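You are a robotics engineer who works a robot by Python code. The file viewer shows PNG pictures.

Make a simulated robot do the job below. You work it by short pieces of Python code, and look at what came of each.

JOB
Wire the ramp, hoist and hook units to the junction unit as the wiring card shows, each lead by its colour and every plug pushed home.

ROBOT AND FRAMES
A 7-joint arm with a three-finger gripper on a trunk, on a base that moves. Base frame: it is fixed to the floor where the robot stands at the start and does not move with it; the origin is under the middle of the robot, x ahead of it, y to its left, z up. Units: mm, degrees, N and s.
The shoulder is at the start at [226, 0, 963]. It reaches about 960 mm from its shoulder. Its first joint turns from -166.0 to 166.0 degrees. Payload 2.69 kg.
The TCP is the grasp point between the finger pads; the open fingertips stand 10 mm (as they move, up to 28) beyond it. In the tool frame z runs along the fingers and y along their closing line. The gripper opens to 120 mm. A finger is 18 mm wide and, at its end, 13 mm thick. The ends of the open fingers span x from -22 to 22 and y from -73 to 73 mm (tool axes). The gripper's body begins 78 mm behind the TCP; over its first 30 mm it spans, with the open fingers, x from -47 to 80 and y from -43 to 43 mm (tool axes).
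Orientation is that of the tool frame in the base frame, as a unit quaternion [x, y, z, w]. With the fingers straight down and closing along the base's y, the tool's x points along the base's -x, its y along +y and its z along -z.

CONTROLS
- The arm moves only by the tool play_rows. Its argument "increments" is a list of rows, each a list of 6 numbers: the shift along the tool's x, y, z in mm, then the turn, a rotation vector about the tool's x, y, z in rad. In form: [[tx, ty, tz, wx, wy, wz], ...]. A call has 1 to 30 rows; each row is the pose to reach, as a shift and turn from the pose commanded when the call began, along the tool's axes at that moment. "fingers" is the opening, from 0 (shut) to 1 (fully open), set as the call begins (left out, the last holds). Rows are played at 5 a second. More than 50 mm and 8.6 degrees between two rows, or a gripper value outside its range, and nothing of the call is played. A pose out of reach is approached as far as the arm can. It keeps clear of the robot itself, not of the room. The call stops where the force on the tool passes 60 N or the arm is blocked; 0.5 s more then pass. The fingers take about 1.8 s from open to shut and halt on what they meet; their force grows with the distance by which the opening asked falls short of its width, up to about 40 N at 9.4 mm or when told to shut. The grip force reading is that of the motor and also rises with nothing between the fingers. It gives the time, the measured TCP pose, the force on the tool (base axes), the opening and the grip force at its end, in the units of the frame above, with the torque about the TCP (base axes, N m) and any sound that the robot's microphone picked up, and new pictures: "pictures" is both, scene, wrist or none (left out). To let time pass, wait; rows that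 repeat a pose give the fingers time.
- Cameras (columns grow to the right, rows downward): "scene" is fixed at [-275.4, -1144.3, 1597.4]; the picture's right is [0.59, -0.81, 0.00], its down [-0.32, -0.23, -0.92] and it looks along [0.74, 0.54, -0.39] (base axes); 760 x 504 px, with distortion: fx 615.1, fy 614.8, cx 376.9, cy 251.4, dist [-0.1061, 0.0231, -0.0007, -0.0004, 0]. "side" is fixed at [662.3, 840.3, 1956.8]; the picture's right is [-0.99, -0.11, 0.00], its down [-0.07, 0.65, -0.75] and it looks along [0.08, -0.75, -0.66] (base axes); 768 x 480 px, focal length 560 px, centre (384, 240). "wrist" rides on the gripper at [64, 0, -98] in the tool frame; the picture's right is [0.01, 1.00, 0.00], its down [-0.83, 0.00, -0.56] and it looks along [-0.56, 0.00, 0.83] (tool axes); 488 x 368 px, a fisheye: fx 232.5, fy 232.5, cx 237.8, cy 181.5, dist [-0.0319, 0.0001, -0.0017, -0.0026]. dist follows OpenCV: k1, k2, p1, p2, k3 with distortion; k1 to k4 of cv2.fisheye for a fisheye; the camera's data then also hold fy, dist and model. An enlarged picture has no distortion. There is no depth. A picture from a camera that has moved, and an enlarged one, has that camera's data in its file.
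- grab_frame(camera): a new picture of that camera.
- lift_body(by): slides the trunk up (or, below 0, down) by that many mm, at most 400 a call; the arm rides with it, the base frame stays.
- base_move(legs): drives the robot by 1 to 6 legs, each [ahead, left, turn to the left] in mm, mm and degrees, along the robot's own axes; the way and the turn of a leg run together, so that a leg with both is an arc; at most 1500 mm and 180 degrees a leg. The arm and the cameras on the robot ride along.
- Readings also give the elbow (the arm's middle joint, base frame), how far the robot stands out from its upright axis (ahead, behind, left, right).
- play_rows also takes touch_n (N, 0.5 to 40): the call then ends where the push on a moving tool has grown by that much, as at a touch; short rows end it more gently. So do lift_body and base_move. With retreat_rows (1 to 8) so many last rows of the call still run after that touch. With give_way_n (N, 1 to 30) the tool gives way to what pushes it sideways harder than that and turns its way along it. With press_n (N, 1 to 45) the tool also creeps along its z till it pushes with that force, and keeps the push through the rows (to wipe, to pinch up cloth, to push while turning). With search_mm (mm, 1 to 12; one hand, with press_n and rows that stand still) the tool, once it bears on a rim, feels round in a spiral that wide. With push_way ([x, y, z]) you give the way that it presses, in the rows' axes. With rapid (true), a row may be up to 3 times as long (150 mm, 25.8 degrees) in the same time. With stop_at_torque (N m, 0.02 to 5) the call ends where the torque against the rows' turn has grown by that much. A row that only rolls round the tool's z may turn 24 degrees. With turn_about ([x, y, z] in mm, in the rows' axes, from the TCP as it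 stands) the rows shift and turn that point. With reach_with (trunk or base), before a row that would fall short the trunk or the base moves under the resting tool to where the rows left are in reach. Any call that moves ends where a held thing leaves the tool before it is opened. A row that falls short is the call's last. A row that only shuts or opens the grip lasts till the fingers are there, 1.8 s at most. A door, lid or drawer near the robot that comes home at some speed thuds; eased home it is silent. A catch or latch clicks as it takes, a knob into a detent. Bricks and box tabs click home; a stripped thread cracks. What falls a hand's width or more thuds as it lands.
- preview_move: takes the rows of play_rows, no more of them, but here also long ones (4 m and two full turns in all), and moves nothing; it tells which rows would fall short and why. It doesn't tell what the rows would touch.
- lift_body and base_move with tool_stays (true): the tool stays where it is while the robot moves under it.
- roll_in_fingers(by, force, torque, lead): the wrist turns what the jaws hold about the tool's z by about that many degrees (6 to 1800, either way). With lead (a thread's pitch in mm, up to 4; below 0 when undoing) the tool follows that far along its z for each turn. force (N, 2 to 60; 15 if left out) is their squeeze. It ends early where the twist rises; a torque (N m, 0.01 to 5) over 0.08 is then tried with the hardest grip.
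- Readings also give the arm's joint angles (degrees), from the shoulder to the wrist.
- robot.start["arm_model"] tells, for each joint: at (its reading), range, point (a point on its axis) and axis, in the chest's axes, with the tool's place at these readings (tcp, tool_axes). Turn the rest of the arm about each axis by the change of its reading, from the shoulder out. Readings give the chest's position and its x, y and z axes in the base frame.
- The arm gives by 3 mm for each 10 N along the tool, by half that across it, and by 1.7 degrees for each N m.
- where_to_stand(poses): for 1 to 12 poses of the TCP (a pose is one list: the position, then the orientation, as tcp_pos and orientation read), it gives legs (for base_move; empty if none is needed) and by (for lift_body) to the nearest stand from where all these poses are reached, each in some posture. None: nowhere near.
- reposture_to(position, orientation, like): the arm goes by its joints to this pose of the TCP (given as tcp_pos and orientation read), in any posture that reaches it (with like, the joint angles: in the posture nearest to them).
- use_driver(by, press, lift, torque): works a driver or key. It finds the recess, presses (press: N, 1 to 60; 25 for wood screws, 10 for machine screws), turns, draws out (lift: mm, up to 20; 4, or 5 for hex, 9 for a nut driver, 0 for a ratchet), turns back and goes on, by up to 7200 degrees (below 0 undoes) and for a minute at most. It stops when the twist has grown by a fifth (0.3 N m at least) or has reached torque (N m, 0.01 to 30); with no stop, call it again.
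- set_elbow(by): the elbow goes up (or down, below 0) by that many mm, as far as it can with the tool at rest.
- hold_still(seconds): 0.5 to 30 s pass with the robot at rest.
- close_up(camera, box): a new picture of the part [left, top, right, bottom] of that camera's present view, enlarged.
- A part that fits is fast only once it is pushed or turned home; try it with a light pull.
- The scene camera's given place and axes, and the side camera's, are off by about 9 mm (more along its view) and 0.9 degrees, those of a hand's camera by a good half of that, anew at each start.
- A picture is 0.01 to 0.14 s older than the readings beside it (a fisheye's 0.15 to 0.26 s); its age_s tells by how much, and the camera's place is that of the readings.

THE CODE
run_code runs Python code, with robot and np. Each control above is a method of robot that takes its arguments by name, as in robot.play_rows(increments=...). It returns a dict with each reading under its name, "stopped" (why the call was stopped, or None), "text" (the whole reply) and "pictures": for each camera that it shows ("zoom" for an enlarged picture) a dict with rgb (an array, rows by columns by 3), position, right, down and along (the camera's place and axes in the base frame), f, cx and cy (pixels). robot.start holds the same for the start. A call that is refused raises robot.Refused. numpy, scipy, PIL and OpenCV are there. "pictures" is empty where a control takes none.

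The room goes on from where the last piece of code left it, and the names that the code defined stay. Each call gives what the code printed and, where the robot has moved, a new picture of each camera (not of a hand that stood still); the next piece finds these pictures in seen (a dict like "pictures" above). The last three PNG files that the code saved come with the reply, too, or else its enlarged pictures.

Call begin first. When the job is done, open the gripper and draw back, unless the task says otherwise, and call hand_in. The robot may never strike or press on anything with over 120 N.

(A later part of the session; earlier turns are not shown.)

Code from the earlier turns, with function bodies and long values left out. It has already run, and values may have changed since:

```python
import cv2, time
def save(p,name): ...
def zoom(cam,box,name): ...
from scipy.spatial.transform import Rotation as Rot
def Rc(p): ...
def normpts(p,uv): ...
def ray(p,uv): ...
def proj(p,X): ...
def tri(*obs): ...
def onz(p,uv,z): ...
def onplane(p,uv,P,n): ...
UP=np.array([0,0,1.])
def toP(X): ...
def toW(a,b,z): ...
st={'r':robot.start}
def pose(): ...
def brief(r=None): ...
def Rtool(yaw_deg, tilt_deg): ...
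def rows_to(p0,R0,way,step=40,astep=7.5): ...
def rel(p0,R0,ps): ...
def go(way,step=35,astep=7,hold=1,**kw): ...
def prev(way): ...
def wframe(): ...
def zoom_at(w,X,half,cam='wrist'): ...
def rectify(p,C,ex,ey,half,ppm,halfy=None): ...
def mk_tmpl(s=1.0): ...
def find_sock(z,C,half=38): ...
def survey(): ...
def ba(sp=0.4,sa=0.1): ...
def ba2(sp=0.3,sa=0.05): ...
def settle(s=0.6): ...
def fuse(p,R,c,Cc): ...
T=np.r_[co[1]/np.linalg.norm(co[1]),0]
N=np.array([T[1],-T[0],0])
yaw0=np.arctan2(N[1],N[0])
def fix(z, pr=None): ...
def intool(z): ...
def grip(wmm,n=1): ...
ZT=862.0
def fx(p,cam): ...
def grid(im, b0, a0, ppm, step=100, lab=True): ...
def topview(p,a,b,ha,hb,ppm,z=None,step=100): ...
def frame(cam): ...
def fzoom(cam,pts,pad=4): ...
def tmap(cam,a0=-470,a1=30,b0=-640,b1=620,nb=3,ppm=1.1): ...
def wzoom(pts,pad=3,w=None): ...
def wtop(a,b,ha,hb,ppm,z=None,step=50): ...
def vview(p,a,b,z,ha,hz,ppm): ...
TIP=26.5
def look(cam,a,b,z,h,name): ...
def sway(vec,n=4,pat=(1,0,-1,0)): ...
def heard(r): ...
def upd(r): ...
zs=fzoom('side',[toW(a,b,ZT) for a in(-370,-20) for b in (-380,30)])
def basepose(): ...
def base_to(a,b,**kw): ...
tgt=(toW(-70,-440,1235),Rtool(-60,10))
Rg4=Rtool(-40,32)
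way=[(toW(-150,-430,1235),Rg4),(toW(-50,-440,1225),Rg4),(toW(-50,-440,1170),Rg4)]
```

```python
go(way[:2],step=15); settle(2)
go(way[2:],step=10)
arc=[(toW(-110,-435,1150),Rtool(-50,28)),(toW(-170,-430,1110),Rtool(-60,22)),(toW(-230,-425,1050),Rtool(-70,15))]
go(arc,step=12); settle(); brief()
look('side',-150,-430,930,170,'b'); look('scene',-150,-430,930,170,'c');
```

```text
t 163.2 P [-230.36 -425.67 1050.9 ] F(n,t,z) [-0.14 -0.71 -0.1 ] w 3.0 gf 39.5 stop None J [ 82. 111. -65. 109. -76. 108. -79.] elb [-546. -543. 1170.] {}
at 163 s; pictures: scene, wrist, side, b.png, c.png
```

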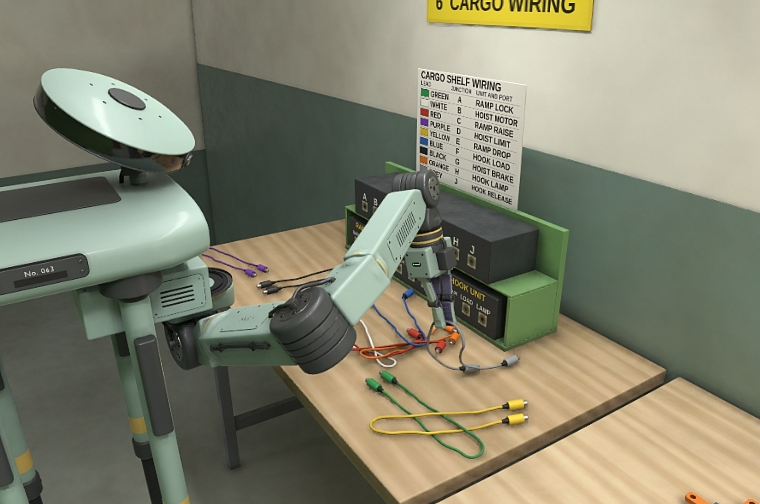

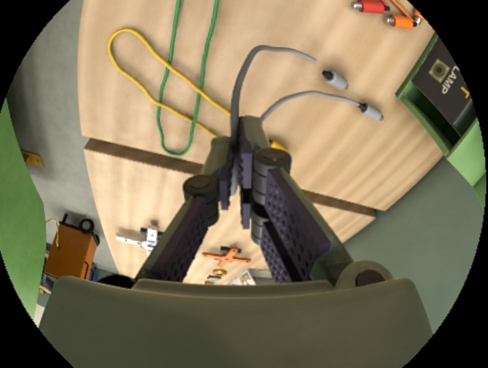

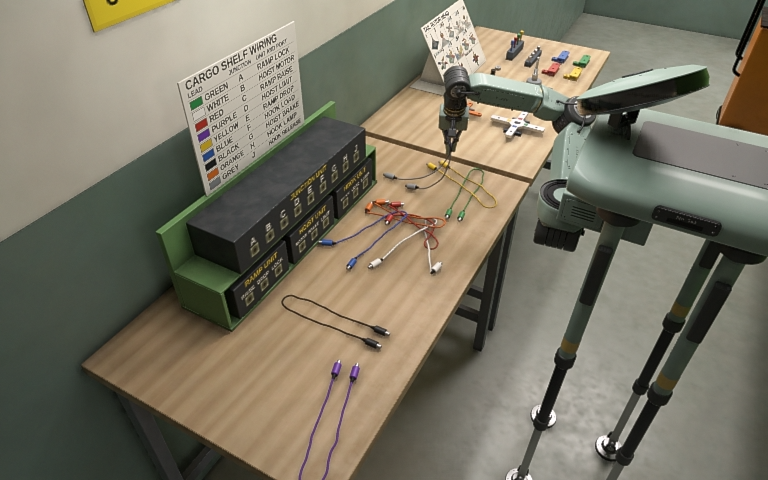

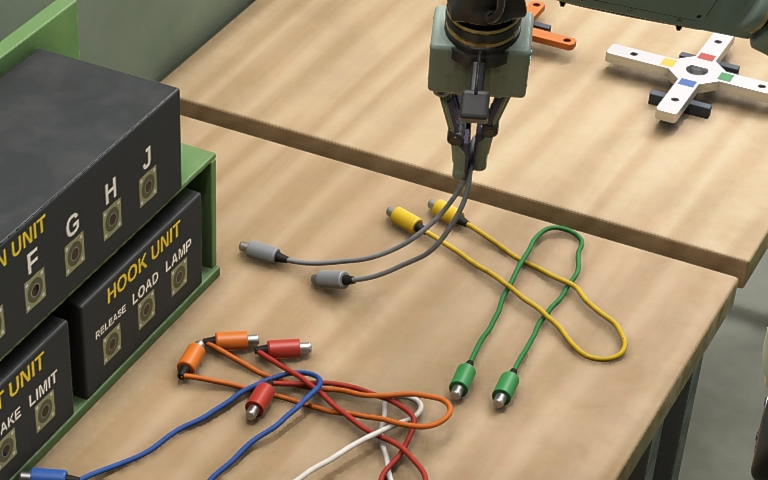

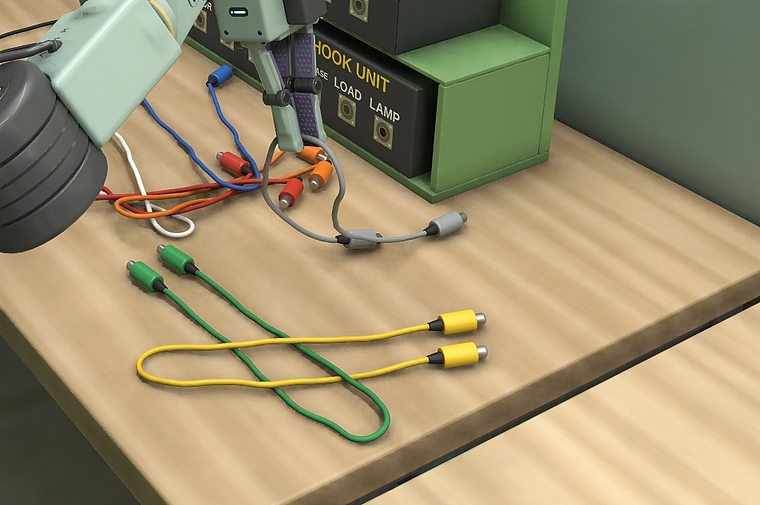

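```python
arc=[(toW(-275,-420,985),Rtool(-80,8)),(toW(-300,-415,935),Rtool(-85,3)),(toW(-305,-415,915),Rtool(-85,0))]; prev(arc)
go(arc,step=12); settle(); brief()
grip(40); settle(); p,R=pose(); go((p+UP*110,R),step=20); settle(); brief()
look('side',-170,-430,900,170,'b'); look('scene',-170,-430,900,170,'c');
```

```text
every row is in reach
t 167.3 P [-304.9  -413.88  916.2 ] F(n,t,z) [ 0.48 -0.88  0.  ] w 3.0 gf 40.0 stop None J [ 96. 100. -75. 125. -73.  96. -64.] elb [-624. -573. 1103.] {}
t 171.2 P [-305.07 -413.74 1024.3 ] F(n,t,z) [-0.48  0.12 -0.1 ] w 40.1 gf 0.0 stop None J [ 95. 108. -63. 116. -61. 105. -65.] elb [-618. -557. 1151.] {}
at 171 s; pictures: scene, wrist, side, b.png, c.png
```

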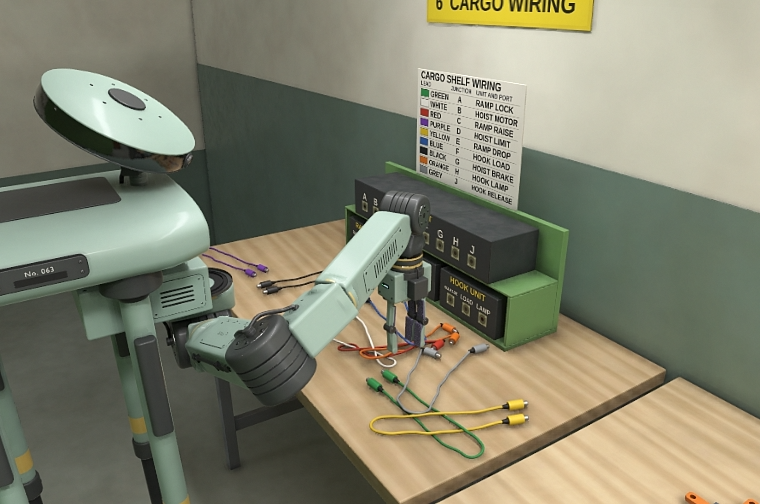

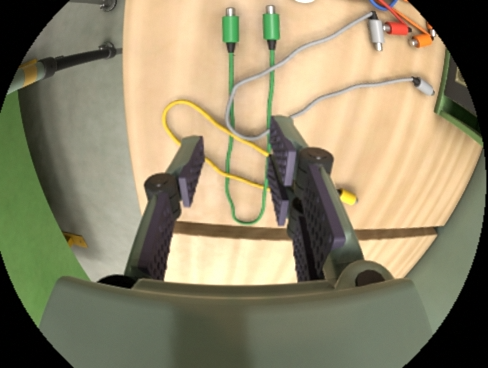

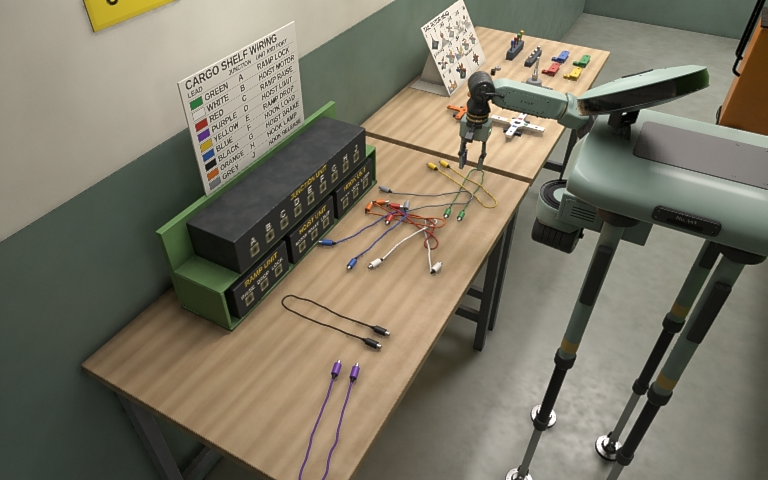

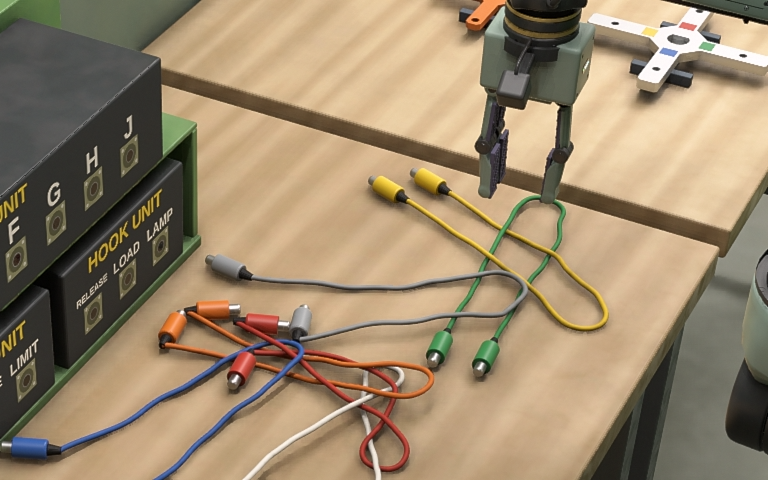

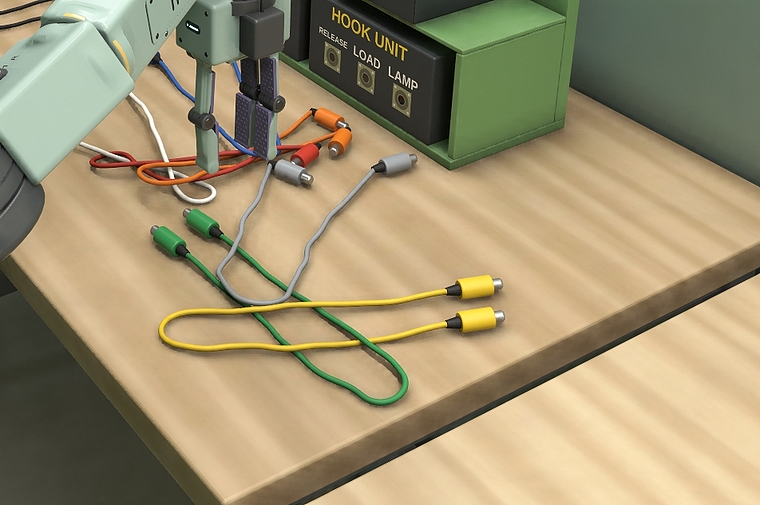

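```python
from scipy.optimize import minimize
from scipy.ndimage import map_coordinates
ZA=ZT+9; TH=13.0; DF=29.5
def edge_pts(F,u,c,parts='sfrb'):
    # F: centre of body's front face, u: axis toward tip. returns points, outward normals(3D), weights
    v=F-c; n=v-(v@u)*u; d=np.linalg.norm(n); n=n/d; s=np.cross(u,n); P=[];Nn=[];W=[]
    def side(r,ts,w):
        for sg in(-1,1):
            o=sg*s*np.sqrt(1-r*r/d/d)-n*r/d
            for t in ts: P.append(F+u*t+o*r); Nn.append(o); W.append(w)
    def arc(r,t,near,out,w,angs):
        for a in np.radians(angs):
            o=(-n if near else n)*np.cos(a)+s*np.sin(a); tg=np.cross(u,o); X=F+u*t+o*r
            m=np.cross(tg,X-c); m/=np.linalg.norm(m); m*=np.sign(m@u*out) or 1
            P.append(X); Nn.append(m); W.append(w)
    if 's' in parts: side(9,np.linspace(-26,-2,12),1)
    if 'f' in parts:
        behind=(v@u)>0; arc(9,0,behind,1,1.3,np.linspace(-75,75,13) if behind else [-80,-70,-60,-50,50,60,70,80])
    if 'r' in parts:
        near=((F-30*u-c)@u)<0; arc(8.2,-29.8,near,-1,0.6,np.linspace(-70,70,9) if near else [-80,-70,-60,-50,50,60,70,80])
    if 'b' in parts: side(5,np.linspace(5,9,4),0.8)
    return np.array(P),np.array(Nn),np.array(W)
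def prep(p,sig):
    lab=cv2.cvtColor(p['rgb'].astype(np.float32)/255,cv2.COLOR_RGB2Lab); lab[...,0]*=0.7
    return cv2.GaussianBlur(lab,(0,0),sig)
def samp(im,uv): 
    return cv2.remap(im,uv[:,0].astype(np.float32)[None],uv[:,1].astype(np.float32)[None],cv2.INTER_LINEAR,borderMode=cv2.BORDER_REPLICATE)[0] if False else np.stack([map_coordinates(im[...,i],[uv[:,1],uv[:,0]],order=1,mode='nearest') for i in range(3)],1)
def escore(p,im,F,u,off,parts='sfrb'):
    P,Nn,W=edge_pts(F,u,np.array(p['position']),parts)
    uv=proj(p,np.vstack([P+Nn*off,P-Nn*off])); c=samp(im,uv); k=len(P)
    return (W*np.sqrt(np.linalg.norm(c[:k]-c[k:],axis=1)+1)).sum()/W.sum()
def dirv(yaw,pitch=0):
    y=yaw0+np.radians(yaw); q=np.radians(pitch); return np.array([np.cos(y)*np.cos(q),np.sin(y)*np.cos(q),np.sin(q)])
def draw_plug(p,F,u,im=None,col=(0,255,0)):
    im=p['rgb'].copy() if im is None else im
    P,_,_=edge_pts(F,u,np.array(p['position']))
    e1=np.cross(u,UP if abs(u[2])<0.9 else T); e1/=np.linalg.norm(e1); e2=np.cross(u,e1)
    for q in proj(p,P): cv2.circle(im,(int(round(q[0]*16)),int(round(q[1]*16))),18,col,-1,cv2.LINE_AA,4)
    for q in proj(p,np.array([F+11*u+3.8*(e1*np.cos(a)+e2*np.sin(a)) for a in np.linspace(0,6.28,13)]+[F-42*u])): cv2.circle(im,(int(round(q[0]*16)),int(round(q[1]*16))),16,(255,0,255),-1,cv2.LINE_AA,4)
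    return im
def fit_table(p,a,b,yaw,z=None,rng=8,arng=20):
    # a,b: body centre guess
    z=z or ZA; C0=toW(a,b,z); ppm=p['f']/np.linalg.norm(C0-p['position'])
    im=prep(p,1.0*ppm); res=[]
    f=lambda x,im,off:-escore(p,im,toW(x[0],x[1],z)+15*dirv(x[2]),dirv(x[2]),off)
    for da in np.arange(-rng,rng+.1,2):
        for db in np.arange(-rng,rng+.1,2):
            for dy in np.arange(-arng,arng+.1,10):
                x=(a+da,b+db,yaw+dy); res.append((f(x,im,1.5),x))
    res.sort(); im2=prep(p,0.3*ppm); out=[]
    for _,x in res[:5]:
        x=np.array(x)
        for I,off,sc in((im,1.5,1),(im2,0.6,0.5)):
            s=minimize(f,x,args=(I,off),method='Nelder-Mead',options=dict(initial_simplex=x+np.vstack([np.zeros(3),np.diag([1,1,4])*sc]),xatol=0.03,fatol=1e-3)); x=s.x
        out.append((s.fun,tuple(x)))
    sc,x=min(out); return np.array(x),-sc
def grasp_pose(a,b,yaw,z=None,th=None,df=None,clear=1.0):
    th=TH if th is None else th; df=DF if df is None else df; z=z or ZA
    R=Rtool(yaw,th); u=dirv(yaw); F=toW(a,b,z)+15*u; t=np.radians(th)
    p=F-u*df; p[2]=z-9+clear+TIP*np.cos(t)+22*np.sin(t)
    return p,R
def cur_yaw():
    R=pose()[1]; l=R[:,1]; y=np.degrees(np.arctan2(-l@N,l@T))
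    J=st['r']['joint angles']
    est=-(J[6]+120); return y+360*np.round((est-y)/360)
def cur_tilt():
    R=pose()[1]; h=np.cross(R[:,1],UP); return np.degrees(np.arctan2(R[:,2]@h,-R[2,2]))
def path(p1,yaw1,tilt1,p0=None,yaw_0=None,tilt0=None):
    p0=pose()[0] if p0 is None else p0; y0=cur_yaw() if yaw_0 is None else yaw_0; t0=cur_tilt() if tilt0 is None else tilt0
    n=max(1,int(np.ceil(abs(yaw1-y0)/30)))
    return [(p0+(p1-p0)*s,Rtool(y0+(yaw1-y0)*s,t0+(tilt1-t0)*s)) for s in np.arange(1,n+1)/n]
def pv(way):
    p0,R0=pose(); rows=[]; 
    r=robot.preview_move(increments=rel(p0,R0,way)); ok='every row' in r['text']
    if not ok: print(r['text'])
    return ok
print(cur_yaw(),cur_tilt())
pg,Rg=grasp_pose(-133,15,-265)
way=path(toW(-200,-100,1030),-180,5); way+=path(pg+UP*70,-265,TH,way[-1][0],-180,5)
print(pv(way+[(pg,Rg)]))
```

```text
-84.66690200972155 0.16025114416374994
would fall short: row 7, 8 (row 7: joint 7 at its end (1 is at the shoulder); short by 4.0 mm and 32.0 degrees; another posture of the arm reaches the last pose; with reach_with the robot looks for a place from which the rows are in reach)
False
at 171 s; pictures: scene, wrist, side
```

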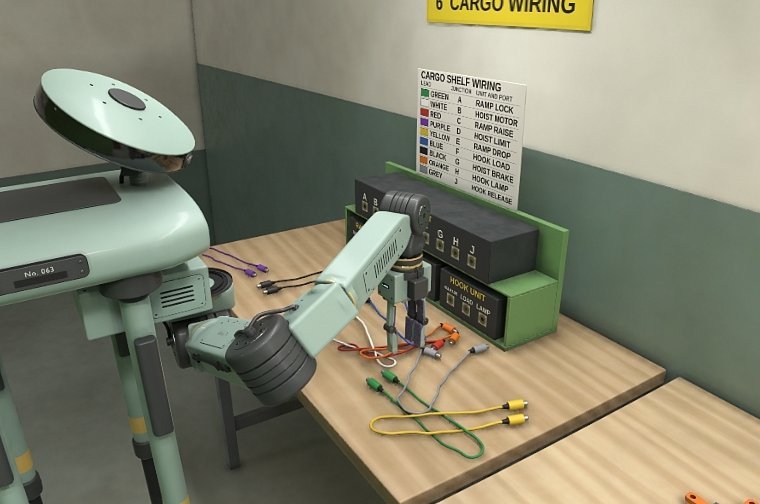

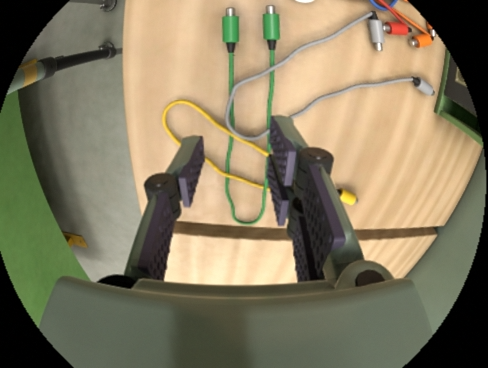

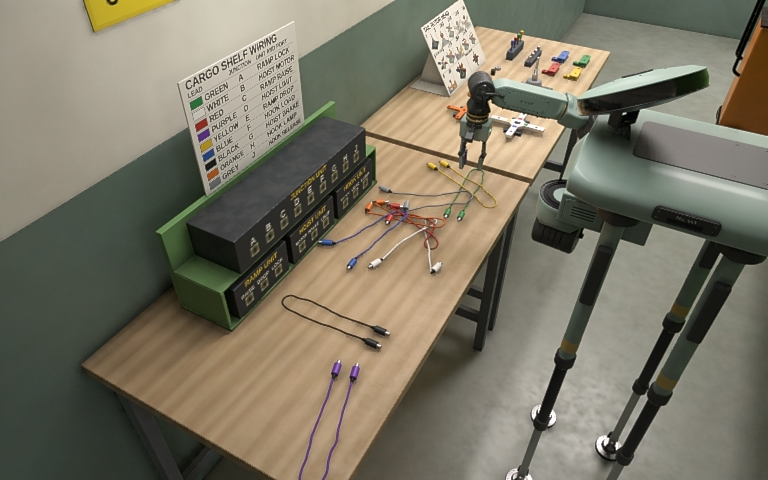

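```python
way=path(toW(-220,-150,1030),0,10); way+=path(pg+UP*70,95,TH,way[-1][0],0,10)
ok=pv(way+[(pg,Rg)]); print(ok)
if ok:
    grip(44); go(way); settle(0.8); brief()
    z=wzoom([toW(-133+i,15+j,ZA) for i in(-40,40) for j in(-40,40)])
    x,sc=fit_table(z,-133,15,95); print(x,sc)
    save(draw_plug(z,toW(x[0],x[1],ZA)+15*dirv(x[2]),dirv(x[2])),'a.png')
```

```text
would fall short: row 6, 7, 8 (row 6: joint 7 at its end (1 is at the shoulder); short by 11.0 mm and 6.0 degrees; another posture of the arm reaches the last pose; with reach_with the robot looks for a place from which the rows are in reach)
False
at 171 s; pictures: scene, wrist, side
```

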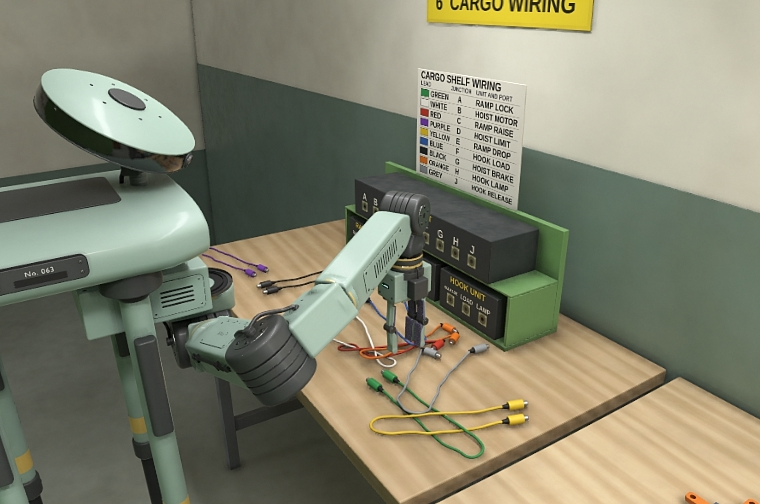

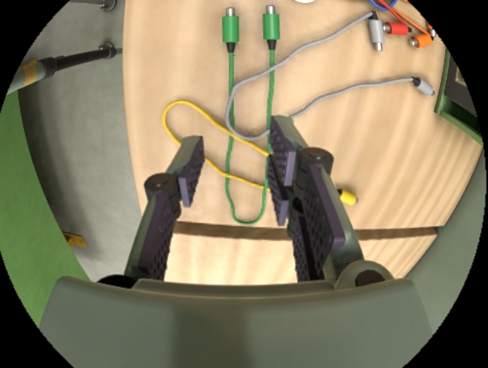

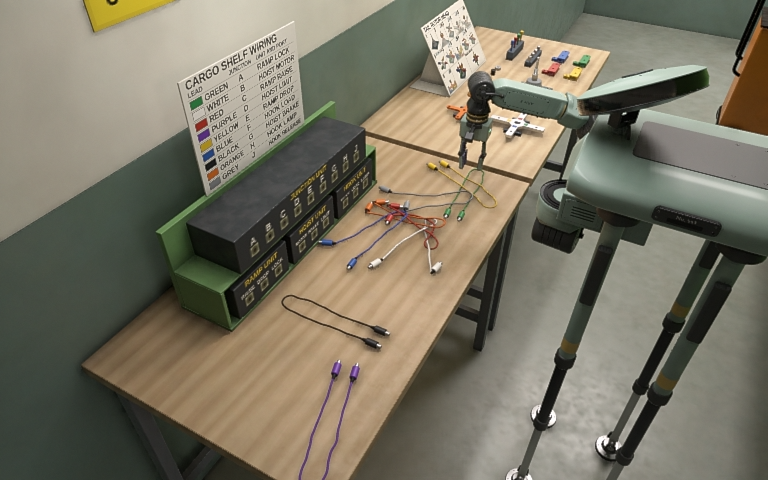

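```python
grip(44); go(path(toW(-260,-100,1040),0,10)); base_to(-810,-380); brief()
way=path(pg+UP*70,95,TH)
ok=pv(way+[(pg,Rg)]); print(ok)
if ok:
    go(way); settle(0.8); brief()
    z=wzoom([toW(-133+i,15+j,ZA) for i in(-40,40) for j in(-40,40)])
    x,sc=fit_table(z,-133,15,95); print(x,sc)
    save(draw_plug(z,toW(x[0],x[1],ZA)+15*dirv(x[2]),dirv(x[2])),'a.png')
```

```text
OFF by 3.7 mm 0.2 deg
base [-809.1 -381.2    0.2] None
t 177.2 P [-217.74 -263.82 1042.6 ] F(n,t,z) [-0.13  0.05  0.7 ] w 44.1 gf 0.0 stop None J [  49.  114.  -61.  119.  -65.   99. -101.] elb [-346. -602. 1186.] {}
would fall short: row 4, 5 (row 4: joint 7 at its end (1 is at the shoulder); short by 56.0 mm and 18.0 degrees; another posture of the arm reaches the last pose; with reach_with the robot looks for a place from which the rows are in reach)
False
at 177 s; pictures: scene, wrist, side
```

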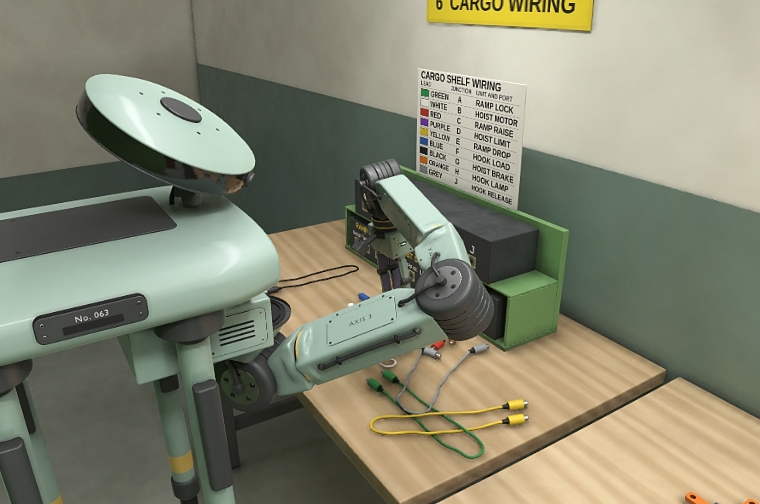

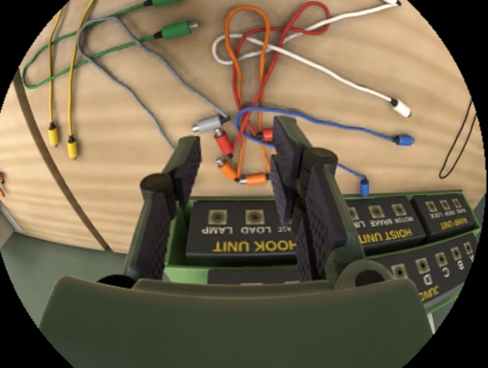

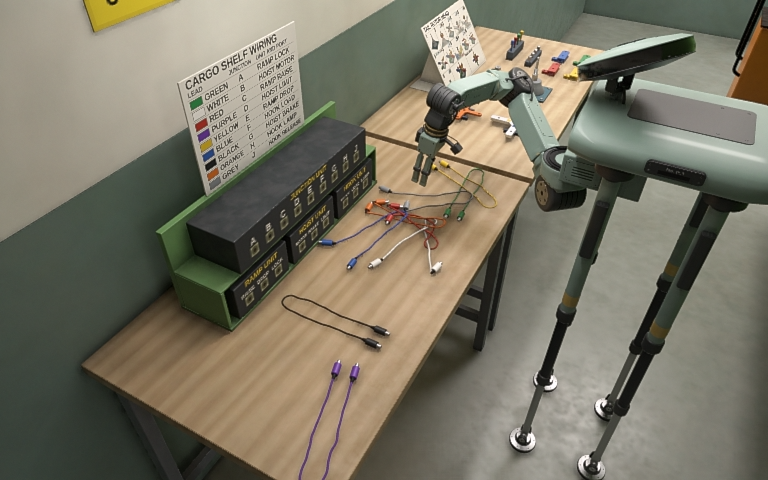

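```python
AM=robot.start['arm_model']; Q0=np.array(AM['at']); APT=np.array(AM['point']); AAX=np.array(AM['axis']); AAX/=np.linalg.norm(AAX,axis=1)[:,None]; QR=np.array(AM['range'])
def fk(q):
    R=np.eye(3); t=np.zeros(3); pts=[]; axs=[]
    for i in range(7):
        pts.append(R@APT[i]+t); axs.append(R@AAX[i])
        Ri=Rot.from_rotvec(AAX[i]*np.radians(q[i]-Q0[i])).as_matrix(); t=t+R@(APT[i]-Ri@APT[i]); R=R@Ri
    return R@np.array(AM['tcp'])+t,R@np.array(AM['tool_axes']).T,np.array(pts),np.array(axs)
def ik(p,R,base,q=None,zc=1028,Wt=np.array([0,1,1,0,0.3,0.3,0.])):
    Rb=np.c_[N,T,UP]; c=toW(base[0]+125.7,base[1],zc); pl=Rb.T@(p-c); Rl=Rb.T@R
    q=np.array(Q0 if q is None else q,float)
    for it in range(40):
        p1,R1,pts,axs=fk(q); e=np.r_[(pl-p1)/300,Rot.from_matrix(Rl@R1.T).as_rotvec()]
        J=np.vstack([np.cross(axs,p1-pts).T/300,axs.T]); Jp=J.T@np.linalg.inv(J@J.T+1e-4*np.eye(6))
        g=-Wt*np.radians(q-Q0); dq=Jp@e+(np.eye(7)-Jp@J)@g*0.8; m=np.abs(dq).max()
        q+=np.degrees(dq*min(1,0.4/m))
        if m<2e-3: break
    return q,np.linalg.norm(e[:3])*300,toP(c+Rb@pts[3])
data=[((-95,-96,908),8,5,(-858,10),[60,104,-86,94,-78,88,-153]),((-250,100,1020),0,0,(-858,10),[49,108,-66,113,-63,104,-108]),((-305,-414,916),-85,0,(-849,-220),[96,100,-75,125,-73,96,-64]),((-140,142,999),45,30,(-858,10),[48,94,-65,114,-88,84,-156]),((-141,121,1000),-45,30,(-858,10),[32,115,-82,107,-90,105,-62]),((-218,-264,1042),0,10,(-809,-381),[49,114,-61,119,-65,99,-101])]
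for Wt in ([0,1,1,0,.3,.3,0],[.3,1,1,0,1,1,0],[.5,1,.3,0,.3,.3,0]):
    for P,y,t,b,J in data:
        q,e,el=ik(toW(*P),Rtool(y,t),b,Wt=np.array(Wt)); print(np.round(q-J),round(e,1))
    print()
for b in [(-810,-380),(-780,-300),(-860,-100),(-860,50),(-860,200)]:
    q,e,el=ik(pg,Rg,b); print(b,np.round(q),round(e,1),np.round(el))
```

```text
[ -1. -10.   9.   1.  -9.  10.   1.] 0.0
[-2. -3.  2.  0. -2.  3.  2.] 0.0
[-0. -1.  1.  0. -0.  1.  1.] 0.0
[ 3.  4. -3.  1.  4. -5. -2.] 0.0
[-1. -8.  6.  0. -6.  9. -1.] 0.0
[-3. -6.  2.  1. -3.  6.  2.] 0.0

[-0. -6.  6.  1. -6.  6.  1.] 0.0
[-2. -3.  2.  0. -2.  3.  2.] 0.0
[-1. -4.  3.  0. -2.  5.  2.] 0.0
[ 1. -0. -0.  1.  1. -1. -1.] 0.0
[ 1.  0.  1.  0.  0.  0. -1.] 0.0
[-4. -7.  2.  1. -3.  6.  2.] 0.0

[ 0. -3.  2.  1. -3.  3.  0.] 0.0
[-4. -5.  4.  0. -3.  5.  3.] 0.0
[-2. -5.  3.  0. -2.  5.  2.] 0.0
[ 3.  3. -2.  1.  3. -5. -2.] 0.0
[ 0. -3.  3.  0. -2.  4. -1.] 0.0
[ -6. -10.   4.   1.  -6.  10.   4.] 0.0

(-810, -380) [   7.   90.  -76.   87.  -87.   91. -195.] 0.0 [-223. -391. 1038.]
(-780, -300) [  21.   92.  -77.  103.  -83.   89. -192.] 0.0 [-206. -397. 1046.]
(-860, -100) [  44.   91.  -77.  100.  -79.   92. -218.] 0.0 [-351. -325. 1042.]
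(-860, 50) [  60.   91.  -77.   98.  -76.   95. -235.] 0.0 [-423. -243. 1041.]
(-860, 200) [  69.   90.  -76.   86.  -78.  101. -255.] 0.0 [-471. -123. 1037.]
at 177 s; pictures: none, as the robot has not moved
```

```python
def rel(p0,R0,ps):
    out=[]; last=np.zeros(3)
    for p,R in ps:
        rv=Rot.from_matrix(R0.T@R).as_rotvec(); n=np.linalg.norm(rv)
        if n>1e-6:
            alt=rv*(n-2*np.pi)/n
            if np.linalg.norm(alt-last)<np.linalg.norm(rv-last): rv=alt
        last=rv; out.append([float(v) for v in np.r_[R0.T@(p-p0),rv]])
    return out
def j7(p,yaw,tilt,base=None):
    # unwrapped joint 7 for an unwrapped yaw
    base=base or basepose()[:2]; q,e,el=ik(p,Rtool(yaw,tilt),base); est=-yaw-125
    q[6]+=360*np.round((est-q[6])/360); return q,e,el
go(path(toW(-260,-360,1040),0,10)); base_to(-850,-60); brief()
way=path(toW(-240,0,1020),-150,5); way+=path(pg+UP*70,-265,TH,way[-1][0],-150,5)
ok=pv(way+[(pg,Rg)]); print(ok)
if ok:
    go(way); settle(0.8); brief()
    z=wzoom([toW(-133+i,15+j,ZA) for i in(-40,40) for j in(-40,40)])
    x,sc=fit_table(z,-133,15,95); print(x,sc)
    save(draw_plug(z,toW(x[0],x[1],ZA)+15*dirv(x[2]),dirv(x[2])),'a.png')
```

```text
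base [-848.8  -62.2    0.2] None
t 181.7 P [-302.87  -39.29 1041.2 ] F(n,t,z) [0.49 0.64 1.7 ] w 44.1 gf 0.0 stop None J [  66.  107.  -52.  129.  -61.  103. -108.] elb [-462. -357. 1154.] {}
True
t 192.6 P [-132.45    2.22  963.6 ] F(n,t,z) [-0.02 -0.22  0.1 ] w 44.1 gf 0.0 stop None J [ 51. 108. -81.  98. -61.  86. 135.] elb [-379. -303. 1146.] {}
[-135.58   15.26   93.53] 5.419701173529747
at 193 s; pictures: scene, wrist, side, a.png
```

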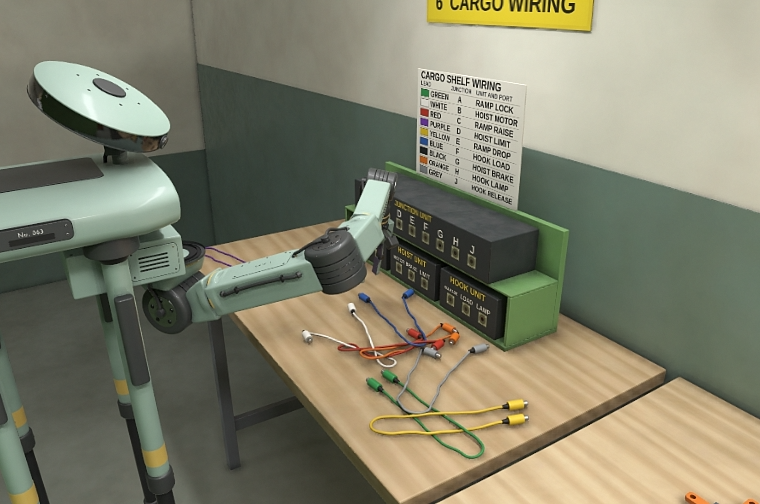

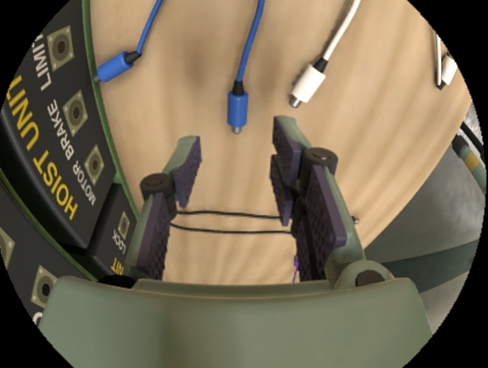

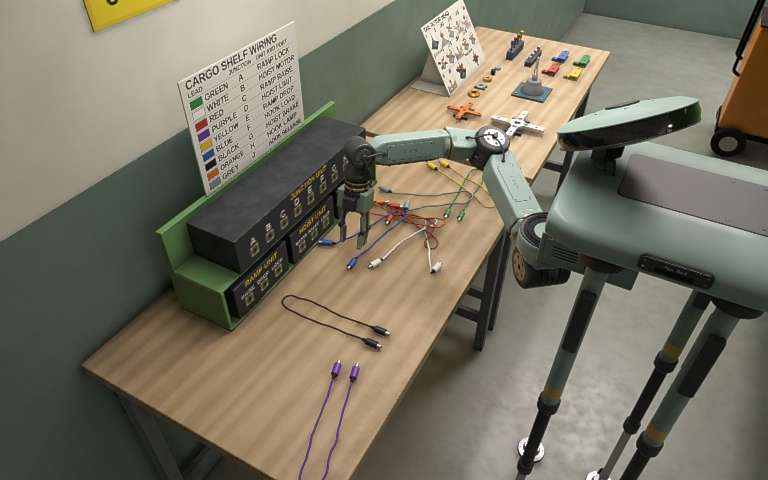

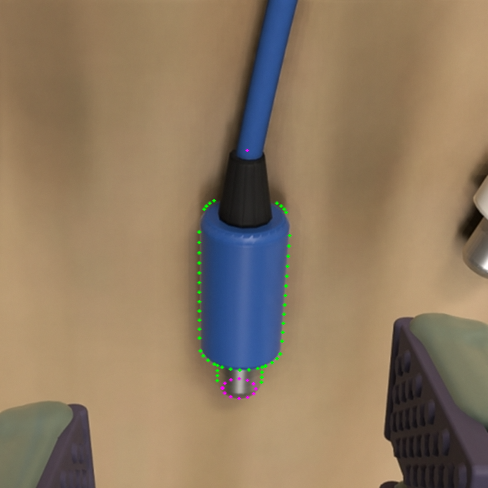

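```python
def fpose():
    w=fix(wframe()); return w['tp'],w['tR']
def fine(p,R,n=3,tol=0.6,atol=0.3,**kw):
    for i in range(n):
        p0,R0=fpose(); e=np.linalg.norm(p-p0); ea=np.degrees(np.linalg.norm(Rot.from_matrix(R0.T@R).as_rotvec()))
        if e<tol and ea<atol: break
        ps=rows_to(p0,R0,[(p,R)],10,3); r=upd(robot.play_rows(increments=rel(p0,R0,ps),**kw)); 
        if r['stopped']: print('STOPPED',r['stopped']); return r
        settle(0.5)
    return st['r']
def step(d,n=None,stp=2.0,hold=0,**kw):
    p0,R0=pose(); d=np.array(d,float); n=n or max(1,int(np.ceil(np.linalg.norm(d)/stp)))
    ps=[(p0+d*(i+1)/n,R0) for i in range(n)]; ps+=[ps[-1]]*hold
    return upd(robot.play_rows(increments=rel(p0,R0,ps),**kw))
pg,Rg=grasp_pose(*x); grip(34)
go((pg+UP*22,Rg),step=15); settle(0.5); fine(pg+UP*22,Rg); brief(); print(toP(pg))
r=step(-UP*16,stp=4,touch_n=3); brief()
r=step(-UP*10,stp=0.6,touch_n=2.5); brief(); settle(0.6); brief(); print(toP(fpose()[0]),st['r']['mean force'])
zoom('wrist',[170,80,310,220],'a'); look('side',x[0],x[1],885,45,'b');
```

```text
t 197.8 P [-132.88   -0.12  915.  ] F(n,t,z) [0.92 0.38 0.5 ] w 34.0 gf 0.1 stop None J [ 52. 105. -85. 102. -66.  82. 137.] elb [-379. -312. 1125.] {}
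[-134.69    0.79  893.77]
t 199.1 P [-134.93    0.11  899.6 ] F(n,t,z) [ 0.26 -0.11  0.2 ] w 34.0 gf 0.0 stop None J [ 52. 104. -86. 103. -67.  81. 137.] elb [-383. -313. 1115.] {}
t 202.4 P [-133.4     0.86  892.6 ] F(n,t,z) [ 0.43 -0.25  1.4 ] w 34.0 gf 0.0 stop stopped in row 14: the force on the tool changed by as much as was asked; the commanded pose now lies on the row's line, as far along as the tool got J [ 52. 104. -87. 103. -67.  80. 138.] elb [-382. -313. 1115.] {}
t 203.0 P [-133.4     0.86  892.6 ] F(n,t,z) [0.12 0.48 0.3 ] w 34.0 gf 0.0 stop None J [ 52. 104. -87. 103. -67.  80. 138.] elb [-382. -313. 1115.] {}
[-133.82    0.97  892.71] [0.09, 0.47, 1.29]
at 203 s; pictures: scene, wrist, side, a.png, b.png
```

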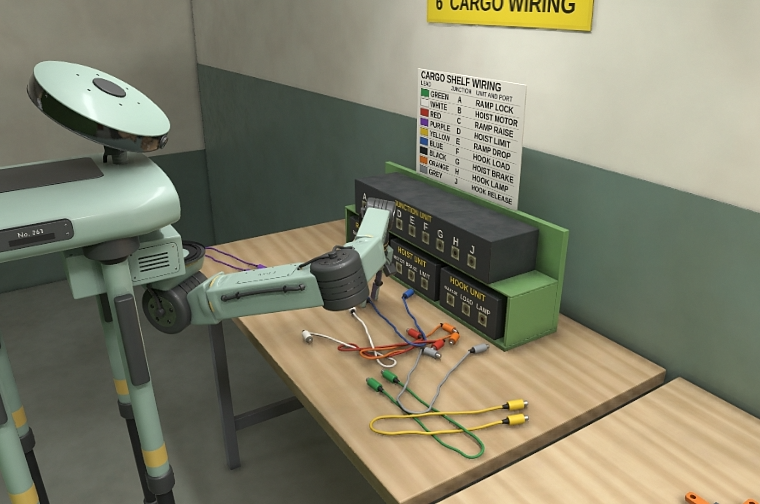

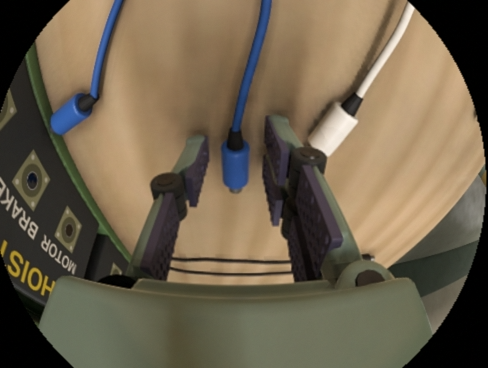

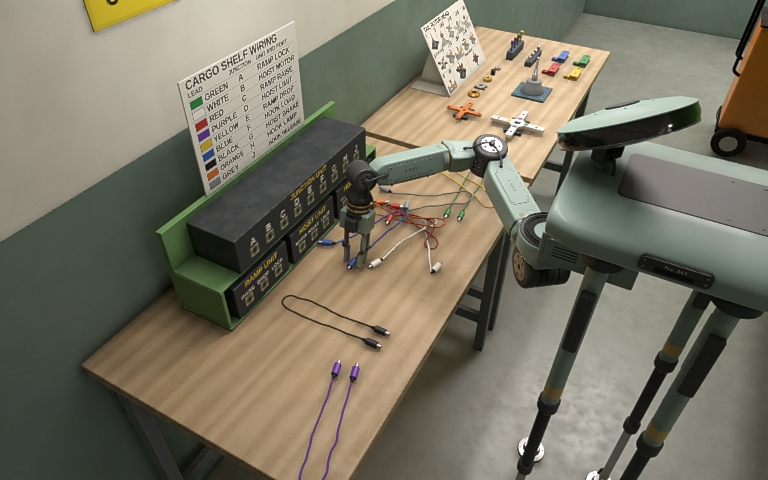

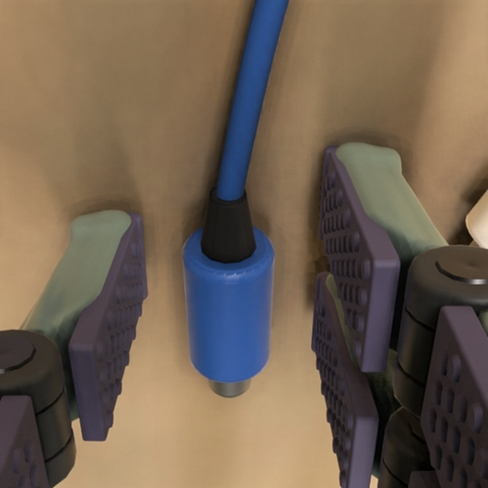

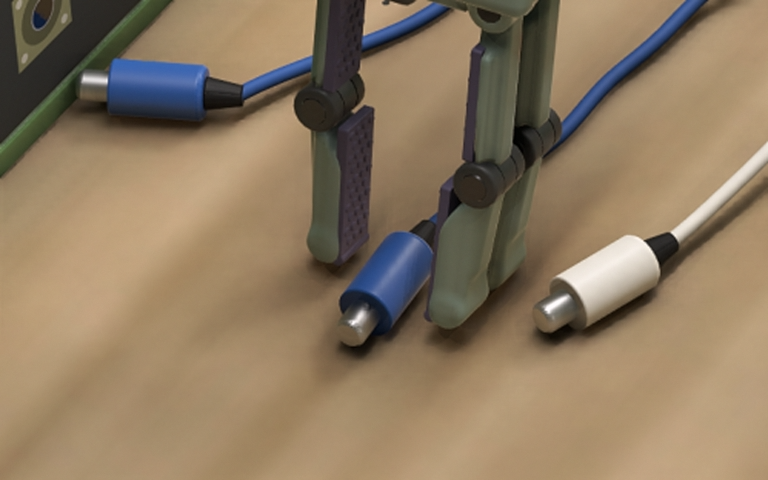

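```python
def fit_hand(z,x0=None,parts='sfrb'):
    # plug pose in the tool frame: F(3), pitch about y, yaw
    zt=intool(z); t=np.radians(TH)
    def pl(x):
        q=np.radians(x[3]); y=np.radians(x[4]); return np.array(x[:3]),np.array([-np.cos(q)*np.cos(y),np.sin(y),np.sin(q)*np.cos(y)])
    x=np.array(x0,float); ppm=zt['f']/150
    for sig,off,sc in((0.7,1.0,1),(0.25,0.45,0.4)):
        im=prep(zt,sig*ppm)
        f=lambda v:-escore(zt,im,*pl(v),off,parts)
        for k in range(2):
            s=minimize(f,x,method='Nelder-Mead',options=dict(initial_simplex=x+np.vstack([np.zeros(5),np.diag([1,1,1,3,2])*sc]),xatol=0.02,fatol=1e-4,maxfev=1500)); x=s.x
    return x,pl(x),-s.fun,zt
z=fix(robot.close_up(camera='wrist',box=[195,115,280,205])['pictures']['zoom'])
x1,sc=fit_table(z,*x,rng=2,arng=0); print(x1,sc)
p0,R0=z['tp'],z['tR']; Ft=R0.T@(toW(x1[0],x1[1],ZA)+15*dirv(x1[2])-p0); print('F in tool',Ft,R0.T@dirv(x1[2]))
print(fit_hand(z,np.r_[Ft,TH,0])[0])
step(UP*0.8); grip(0); settle(); brief()
step(UP*30,stp=6); settle(); brief()
z=fix(robot.close_up(camera='wrist',box=[195,115,280,205])['pictures']['zoom'])
xh,(Fh,uh),sc,zt=fit_hand(z,np.r_[Ft[0],0,Ft[2],TH,0]); print(xh,sc)
save(np.hstack([z['rgb'],draw_plug(zt,Fh,uh)]),'a.png'); look('side',x[0],x[1],915,45,'b');
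```

```text
[-135.11   14.79   93.41] 5.281297616903705
F in tool [-23.23   0.46  27.67] [-0.97 -0.    0.23]
[-27.09   0.43  32.64   8.86  -0.03]
t 205.2 P [-134.69    0.32  893.9 ] F(n,t,z) [ 0.65 -1.03  0.3 ] w 17.5 gf 40.0 stop None J [ 52. 104. -87. 103. -67.  80. 137.] elb [-382. -313. 1115.] {}
t 207.2 P [-133.42   -1.43  922.9 ] F(n,t,z) [1.02 0.42 0.4 ] w 17.5 gf 39.6 stop None J [ 52. 106. -84. 102. -65.  82. 137.] elb [-384. -310. 1127.] {}
[-29.51   0.55  36.15   3.37  -0.61] 4.753977924756949
at 207 s; pictures: scene, wrist, side, a.png, b.png
```

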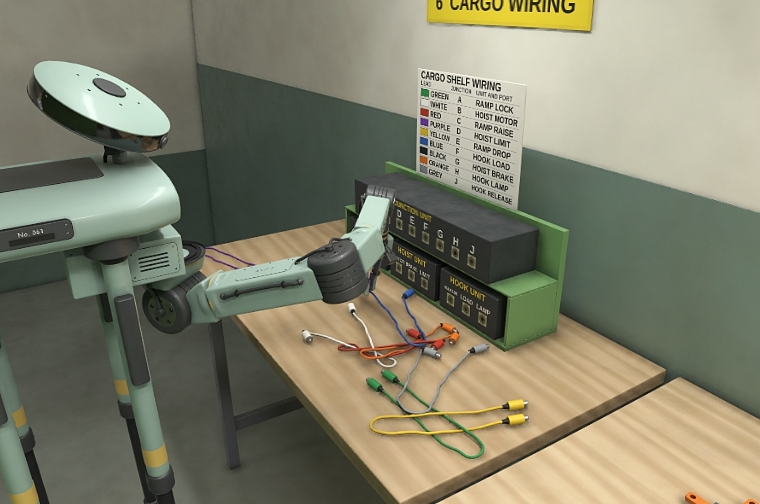

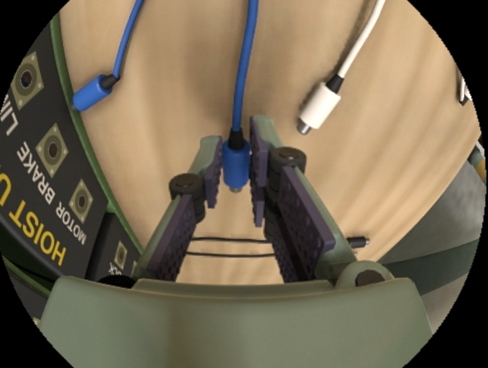

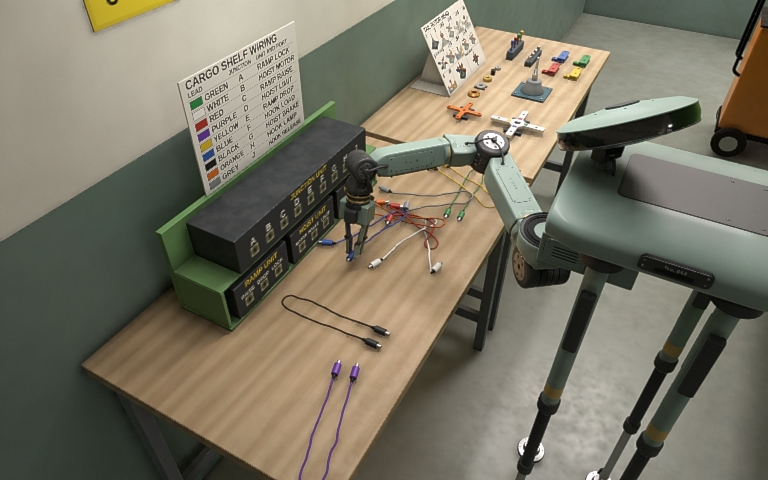

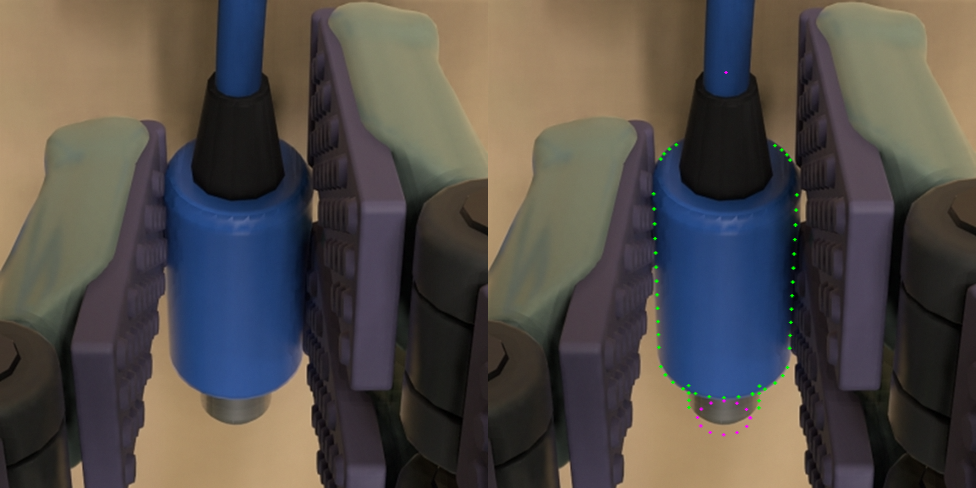

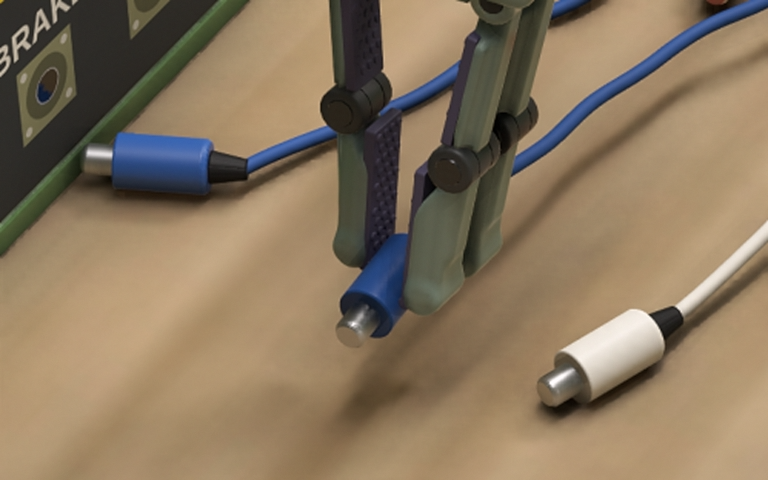

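```python
def chain(*pts):
    # pts: (a,b,z,yaw,tilt) of the TCP
    way=[]; p0=None;y0=None;t0=None
    for q in pts:
        p=toW(*q[:3]) if len(q)==5 else q[0]; y,t=q[-2:]
        way+=path(p,y,t,p0,y0,t0); p0,y0,t0=p,y,t
    return way
def run(*pts,step=25,**kw):
    way=chain(*pts)
    if not pv(way[:30]): raise RuntimeError('reach')
    return go(way,step=step,**kw)
def release(w=34,up=70):
    grip(w); settle(0.5); p,R=pose(); go((p+UP*up,R),step=18); settle(0.5)
pg,Rg=grasp_pose(-170,-465,-95)
run((-145,-60,1010,-260,TH),(-160,-200,1060,-180,TH),(-170,-340,1030,-110,TH),(pg+UP*50,-95,TH),step=18); settle(); brief()
look('side',-150,-300,900,150,'a');
```

```text
t 216.3 P [-168.34 -451.1   943.2 ] F(n,t,z) [-0.18 -0.08 -0.2 ] w 17.5 gf 39.6 stop None J [ 79. 102. -83.  82. -91. 101. -82.] elb [-521. -398. 1109.] {}
at 216 s; pictures: scene, wrist, side, a.png
```

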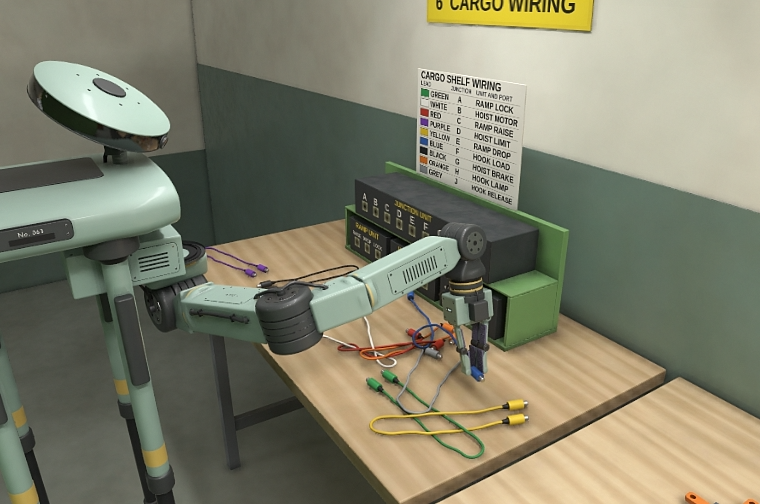

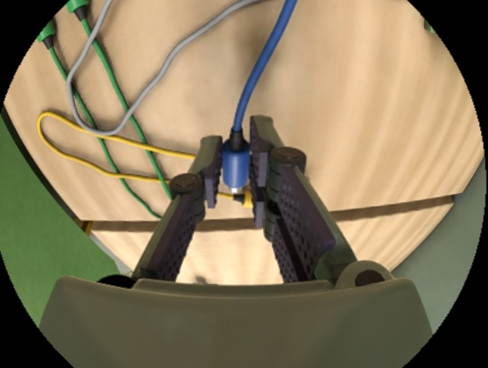

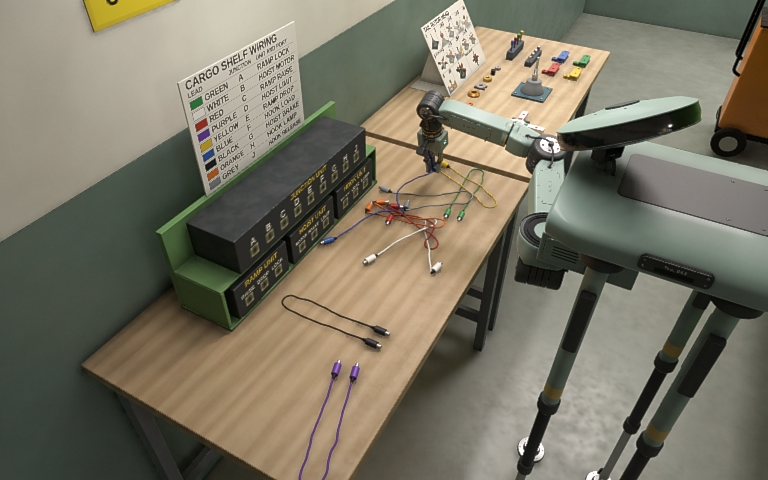

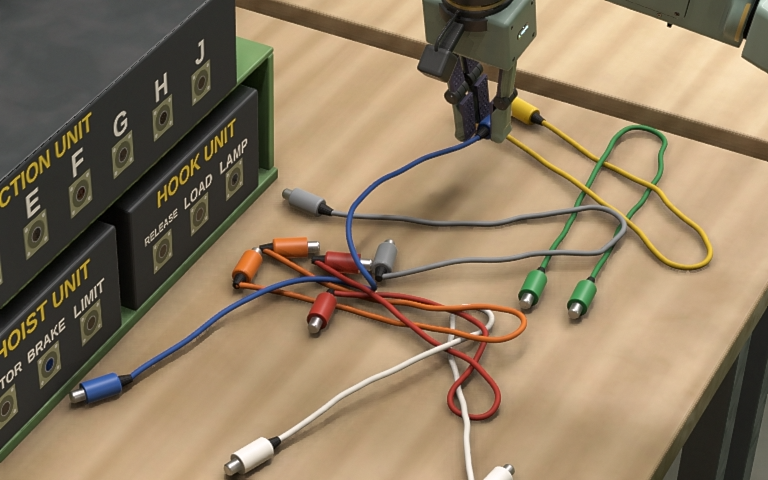

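```python
look('side',-140,-270,890,60,'a'); look('scene',-140,-270,890,60,'b');
z=fix(robot.close_up(camera='wrist',box=[195,115,280,205])['pictures']['zoom']); zt=intool(z)
u0=np.array([-np.cos(np.radians(TH)),0,np.sin(np.radians(TH))])
save(np.hstack([z['rgb'],draw_plug(zt,np.array([-23,0.4,28.7]),u0)]),'c.png')
```

```text
at 216 s; pictures: a.png, b.png, c.png
```

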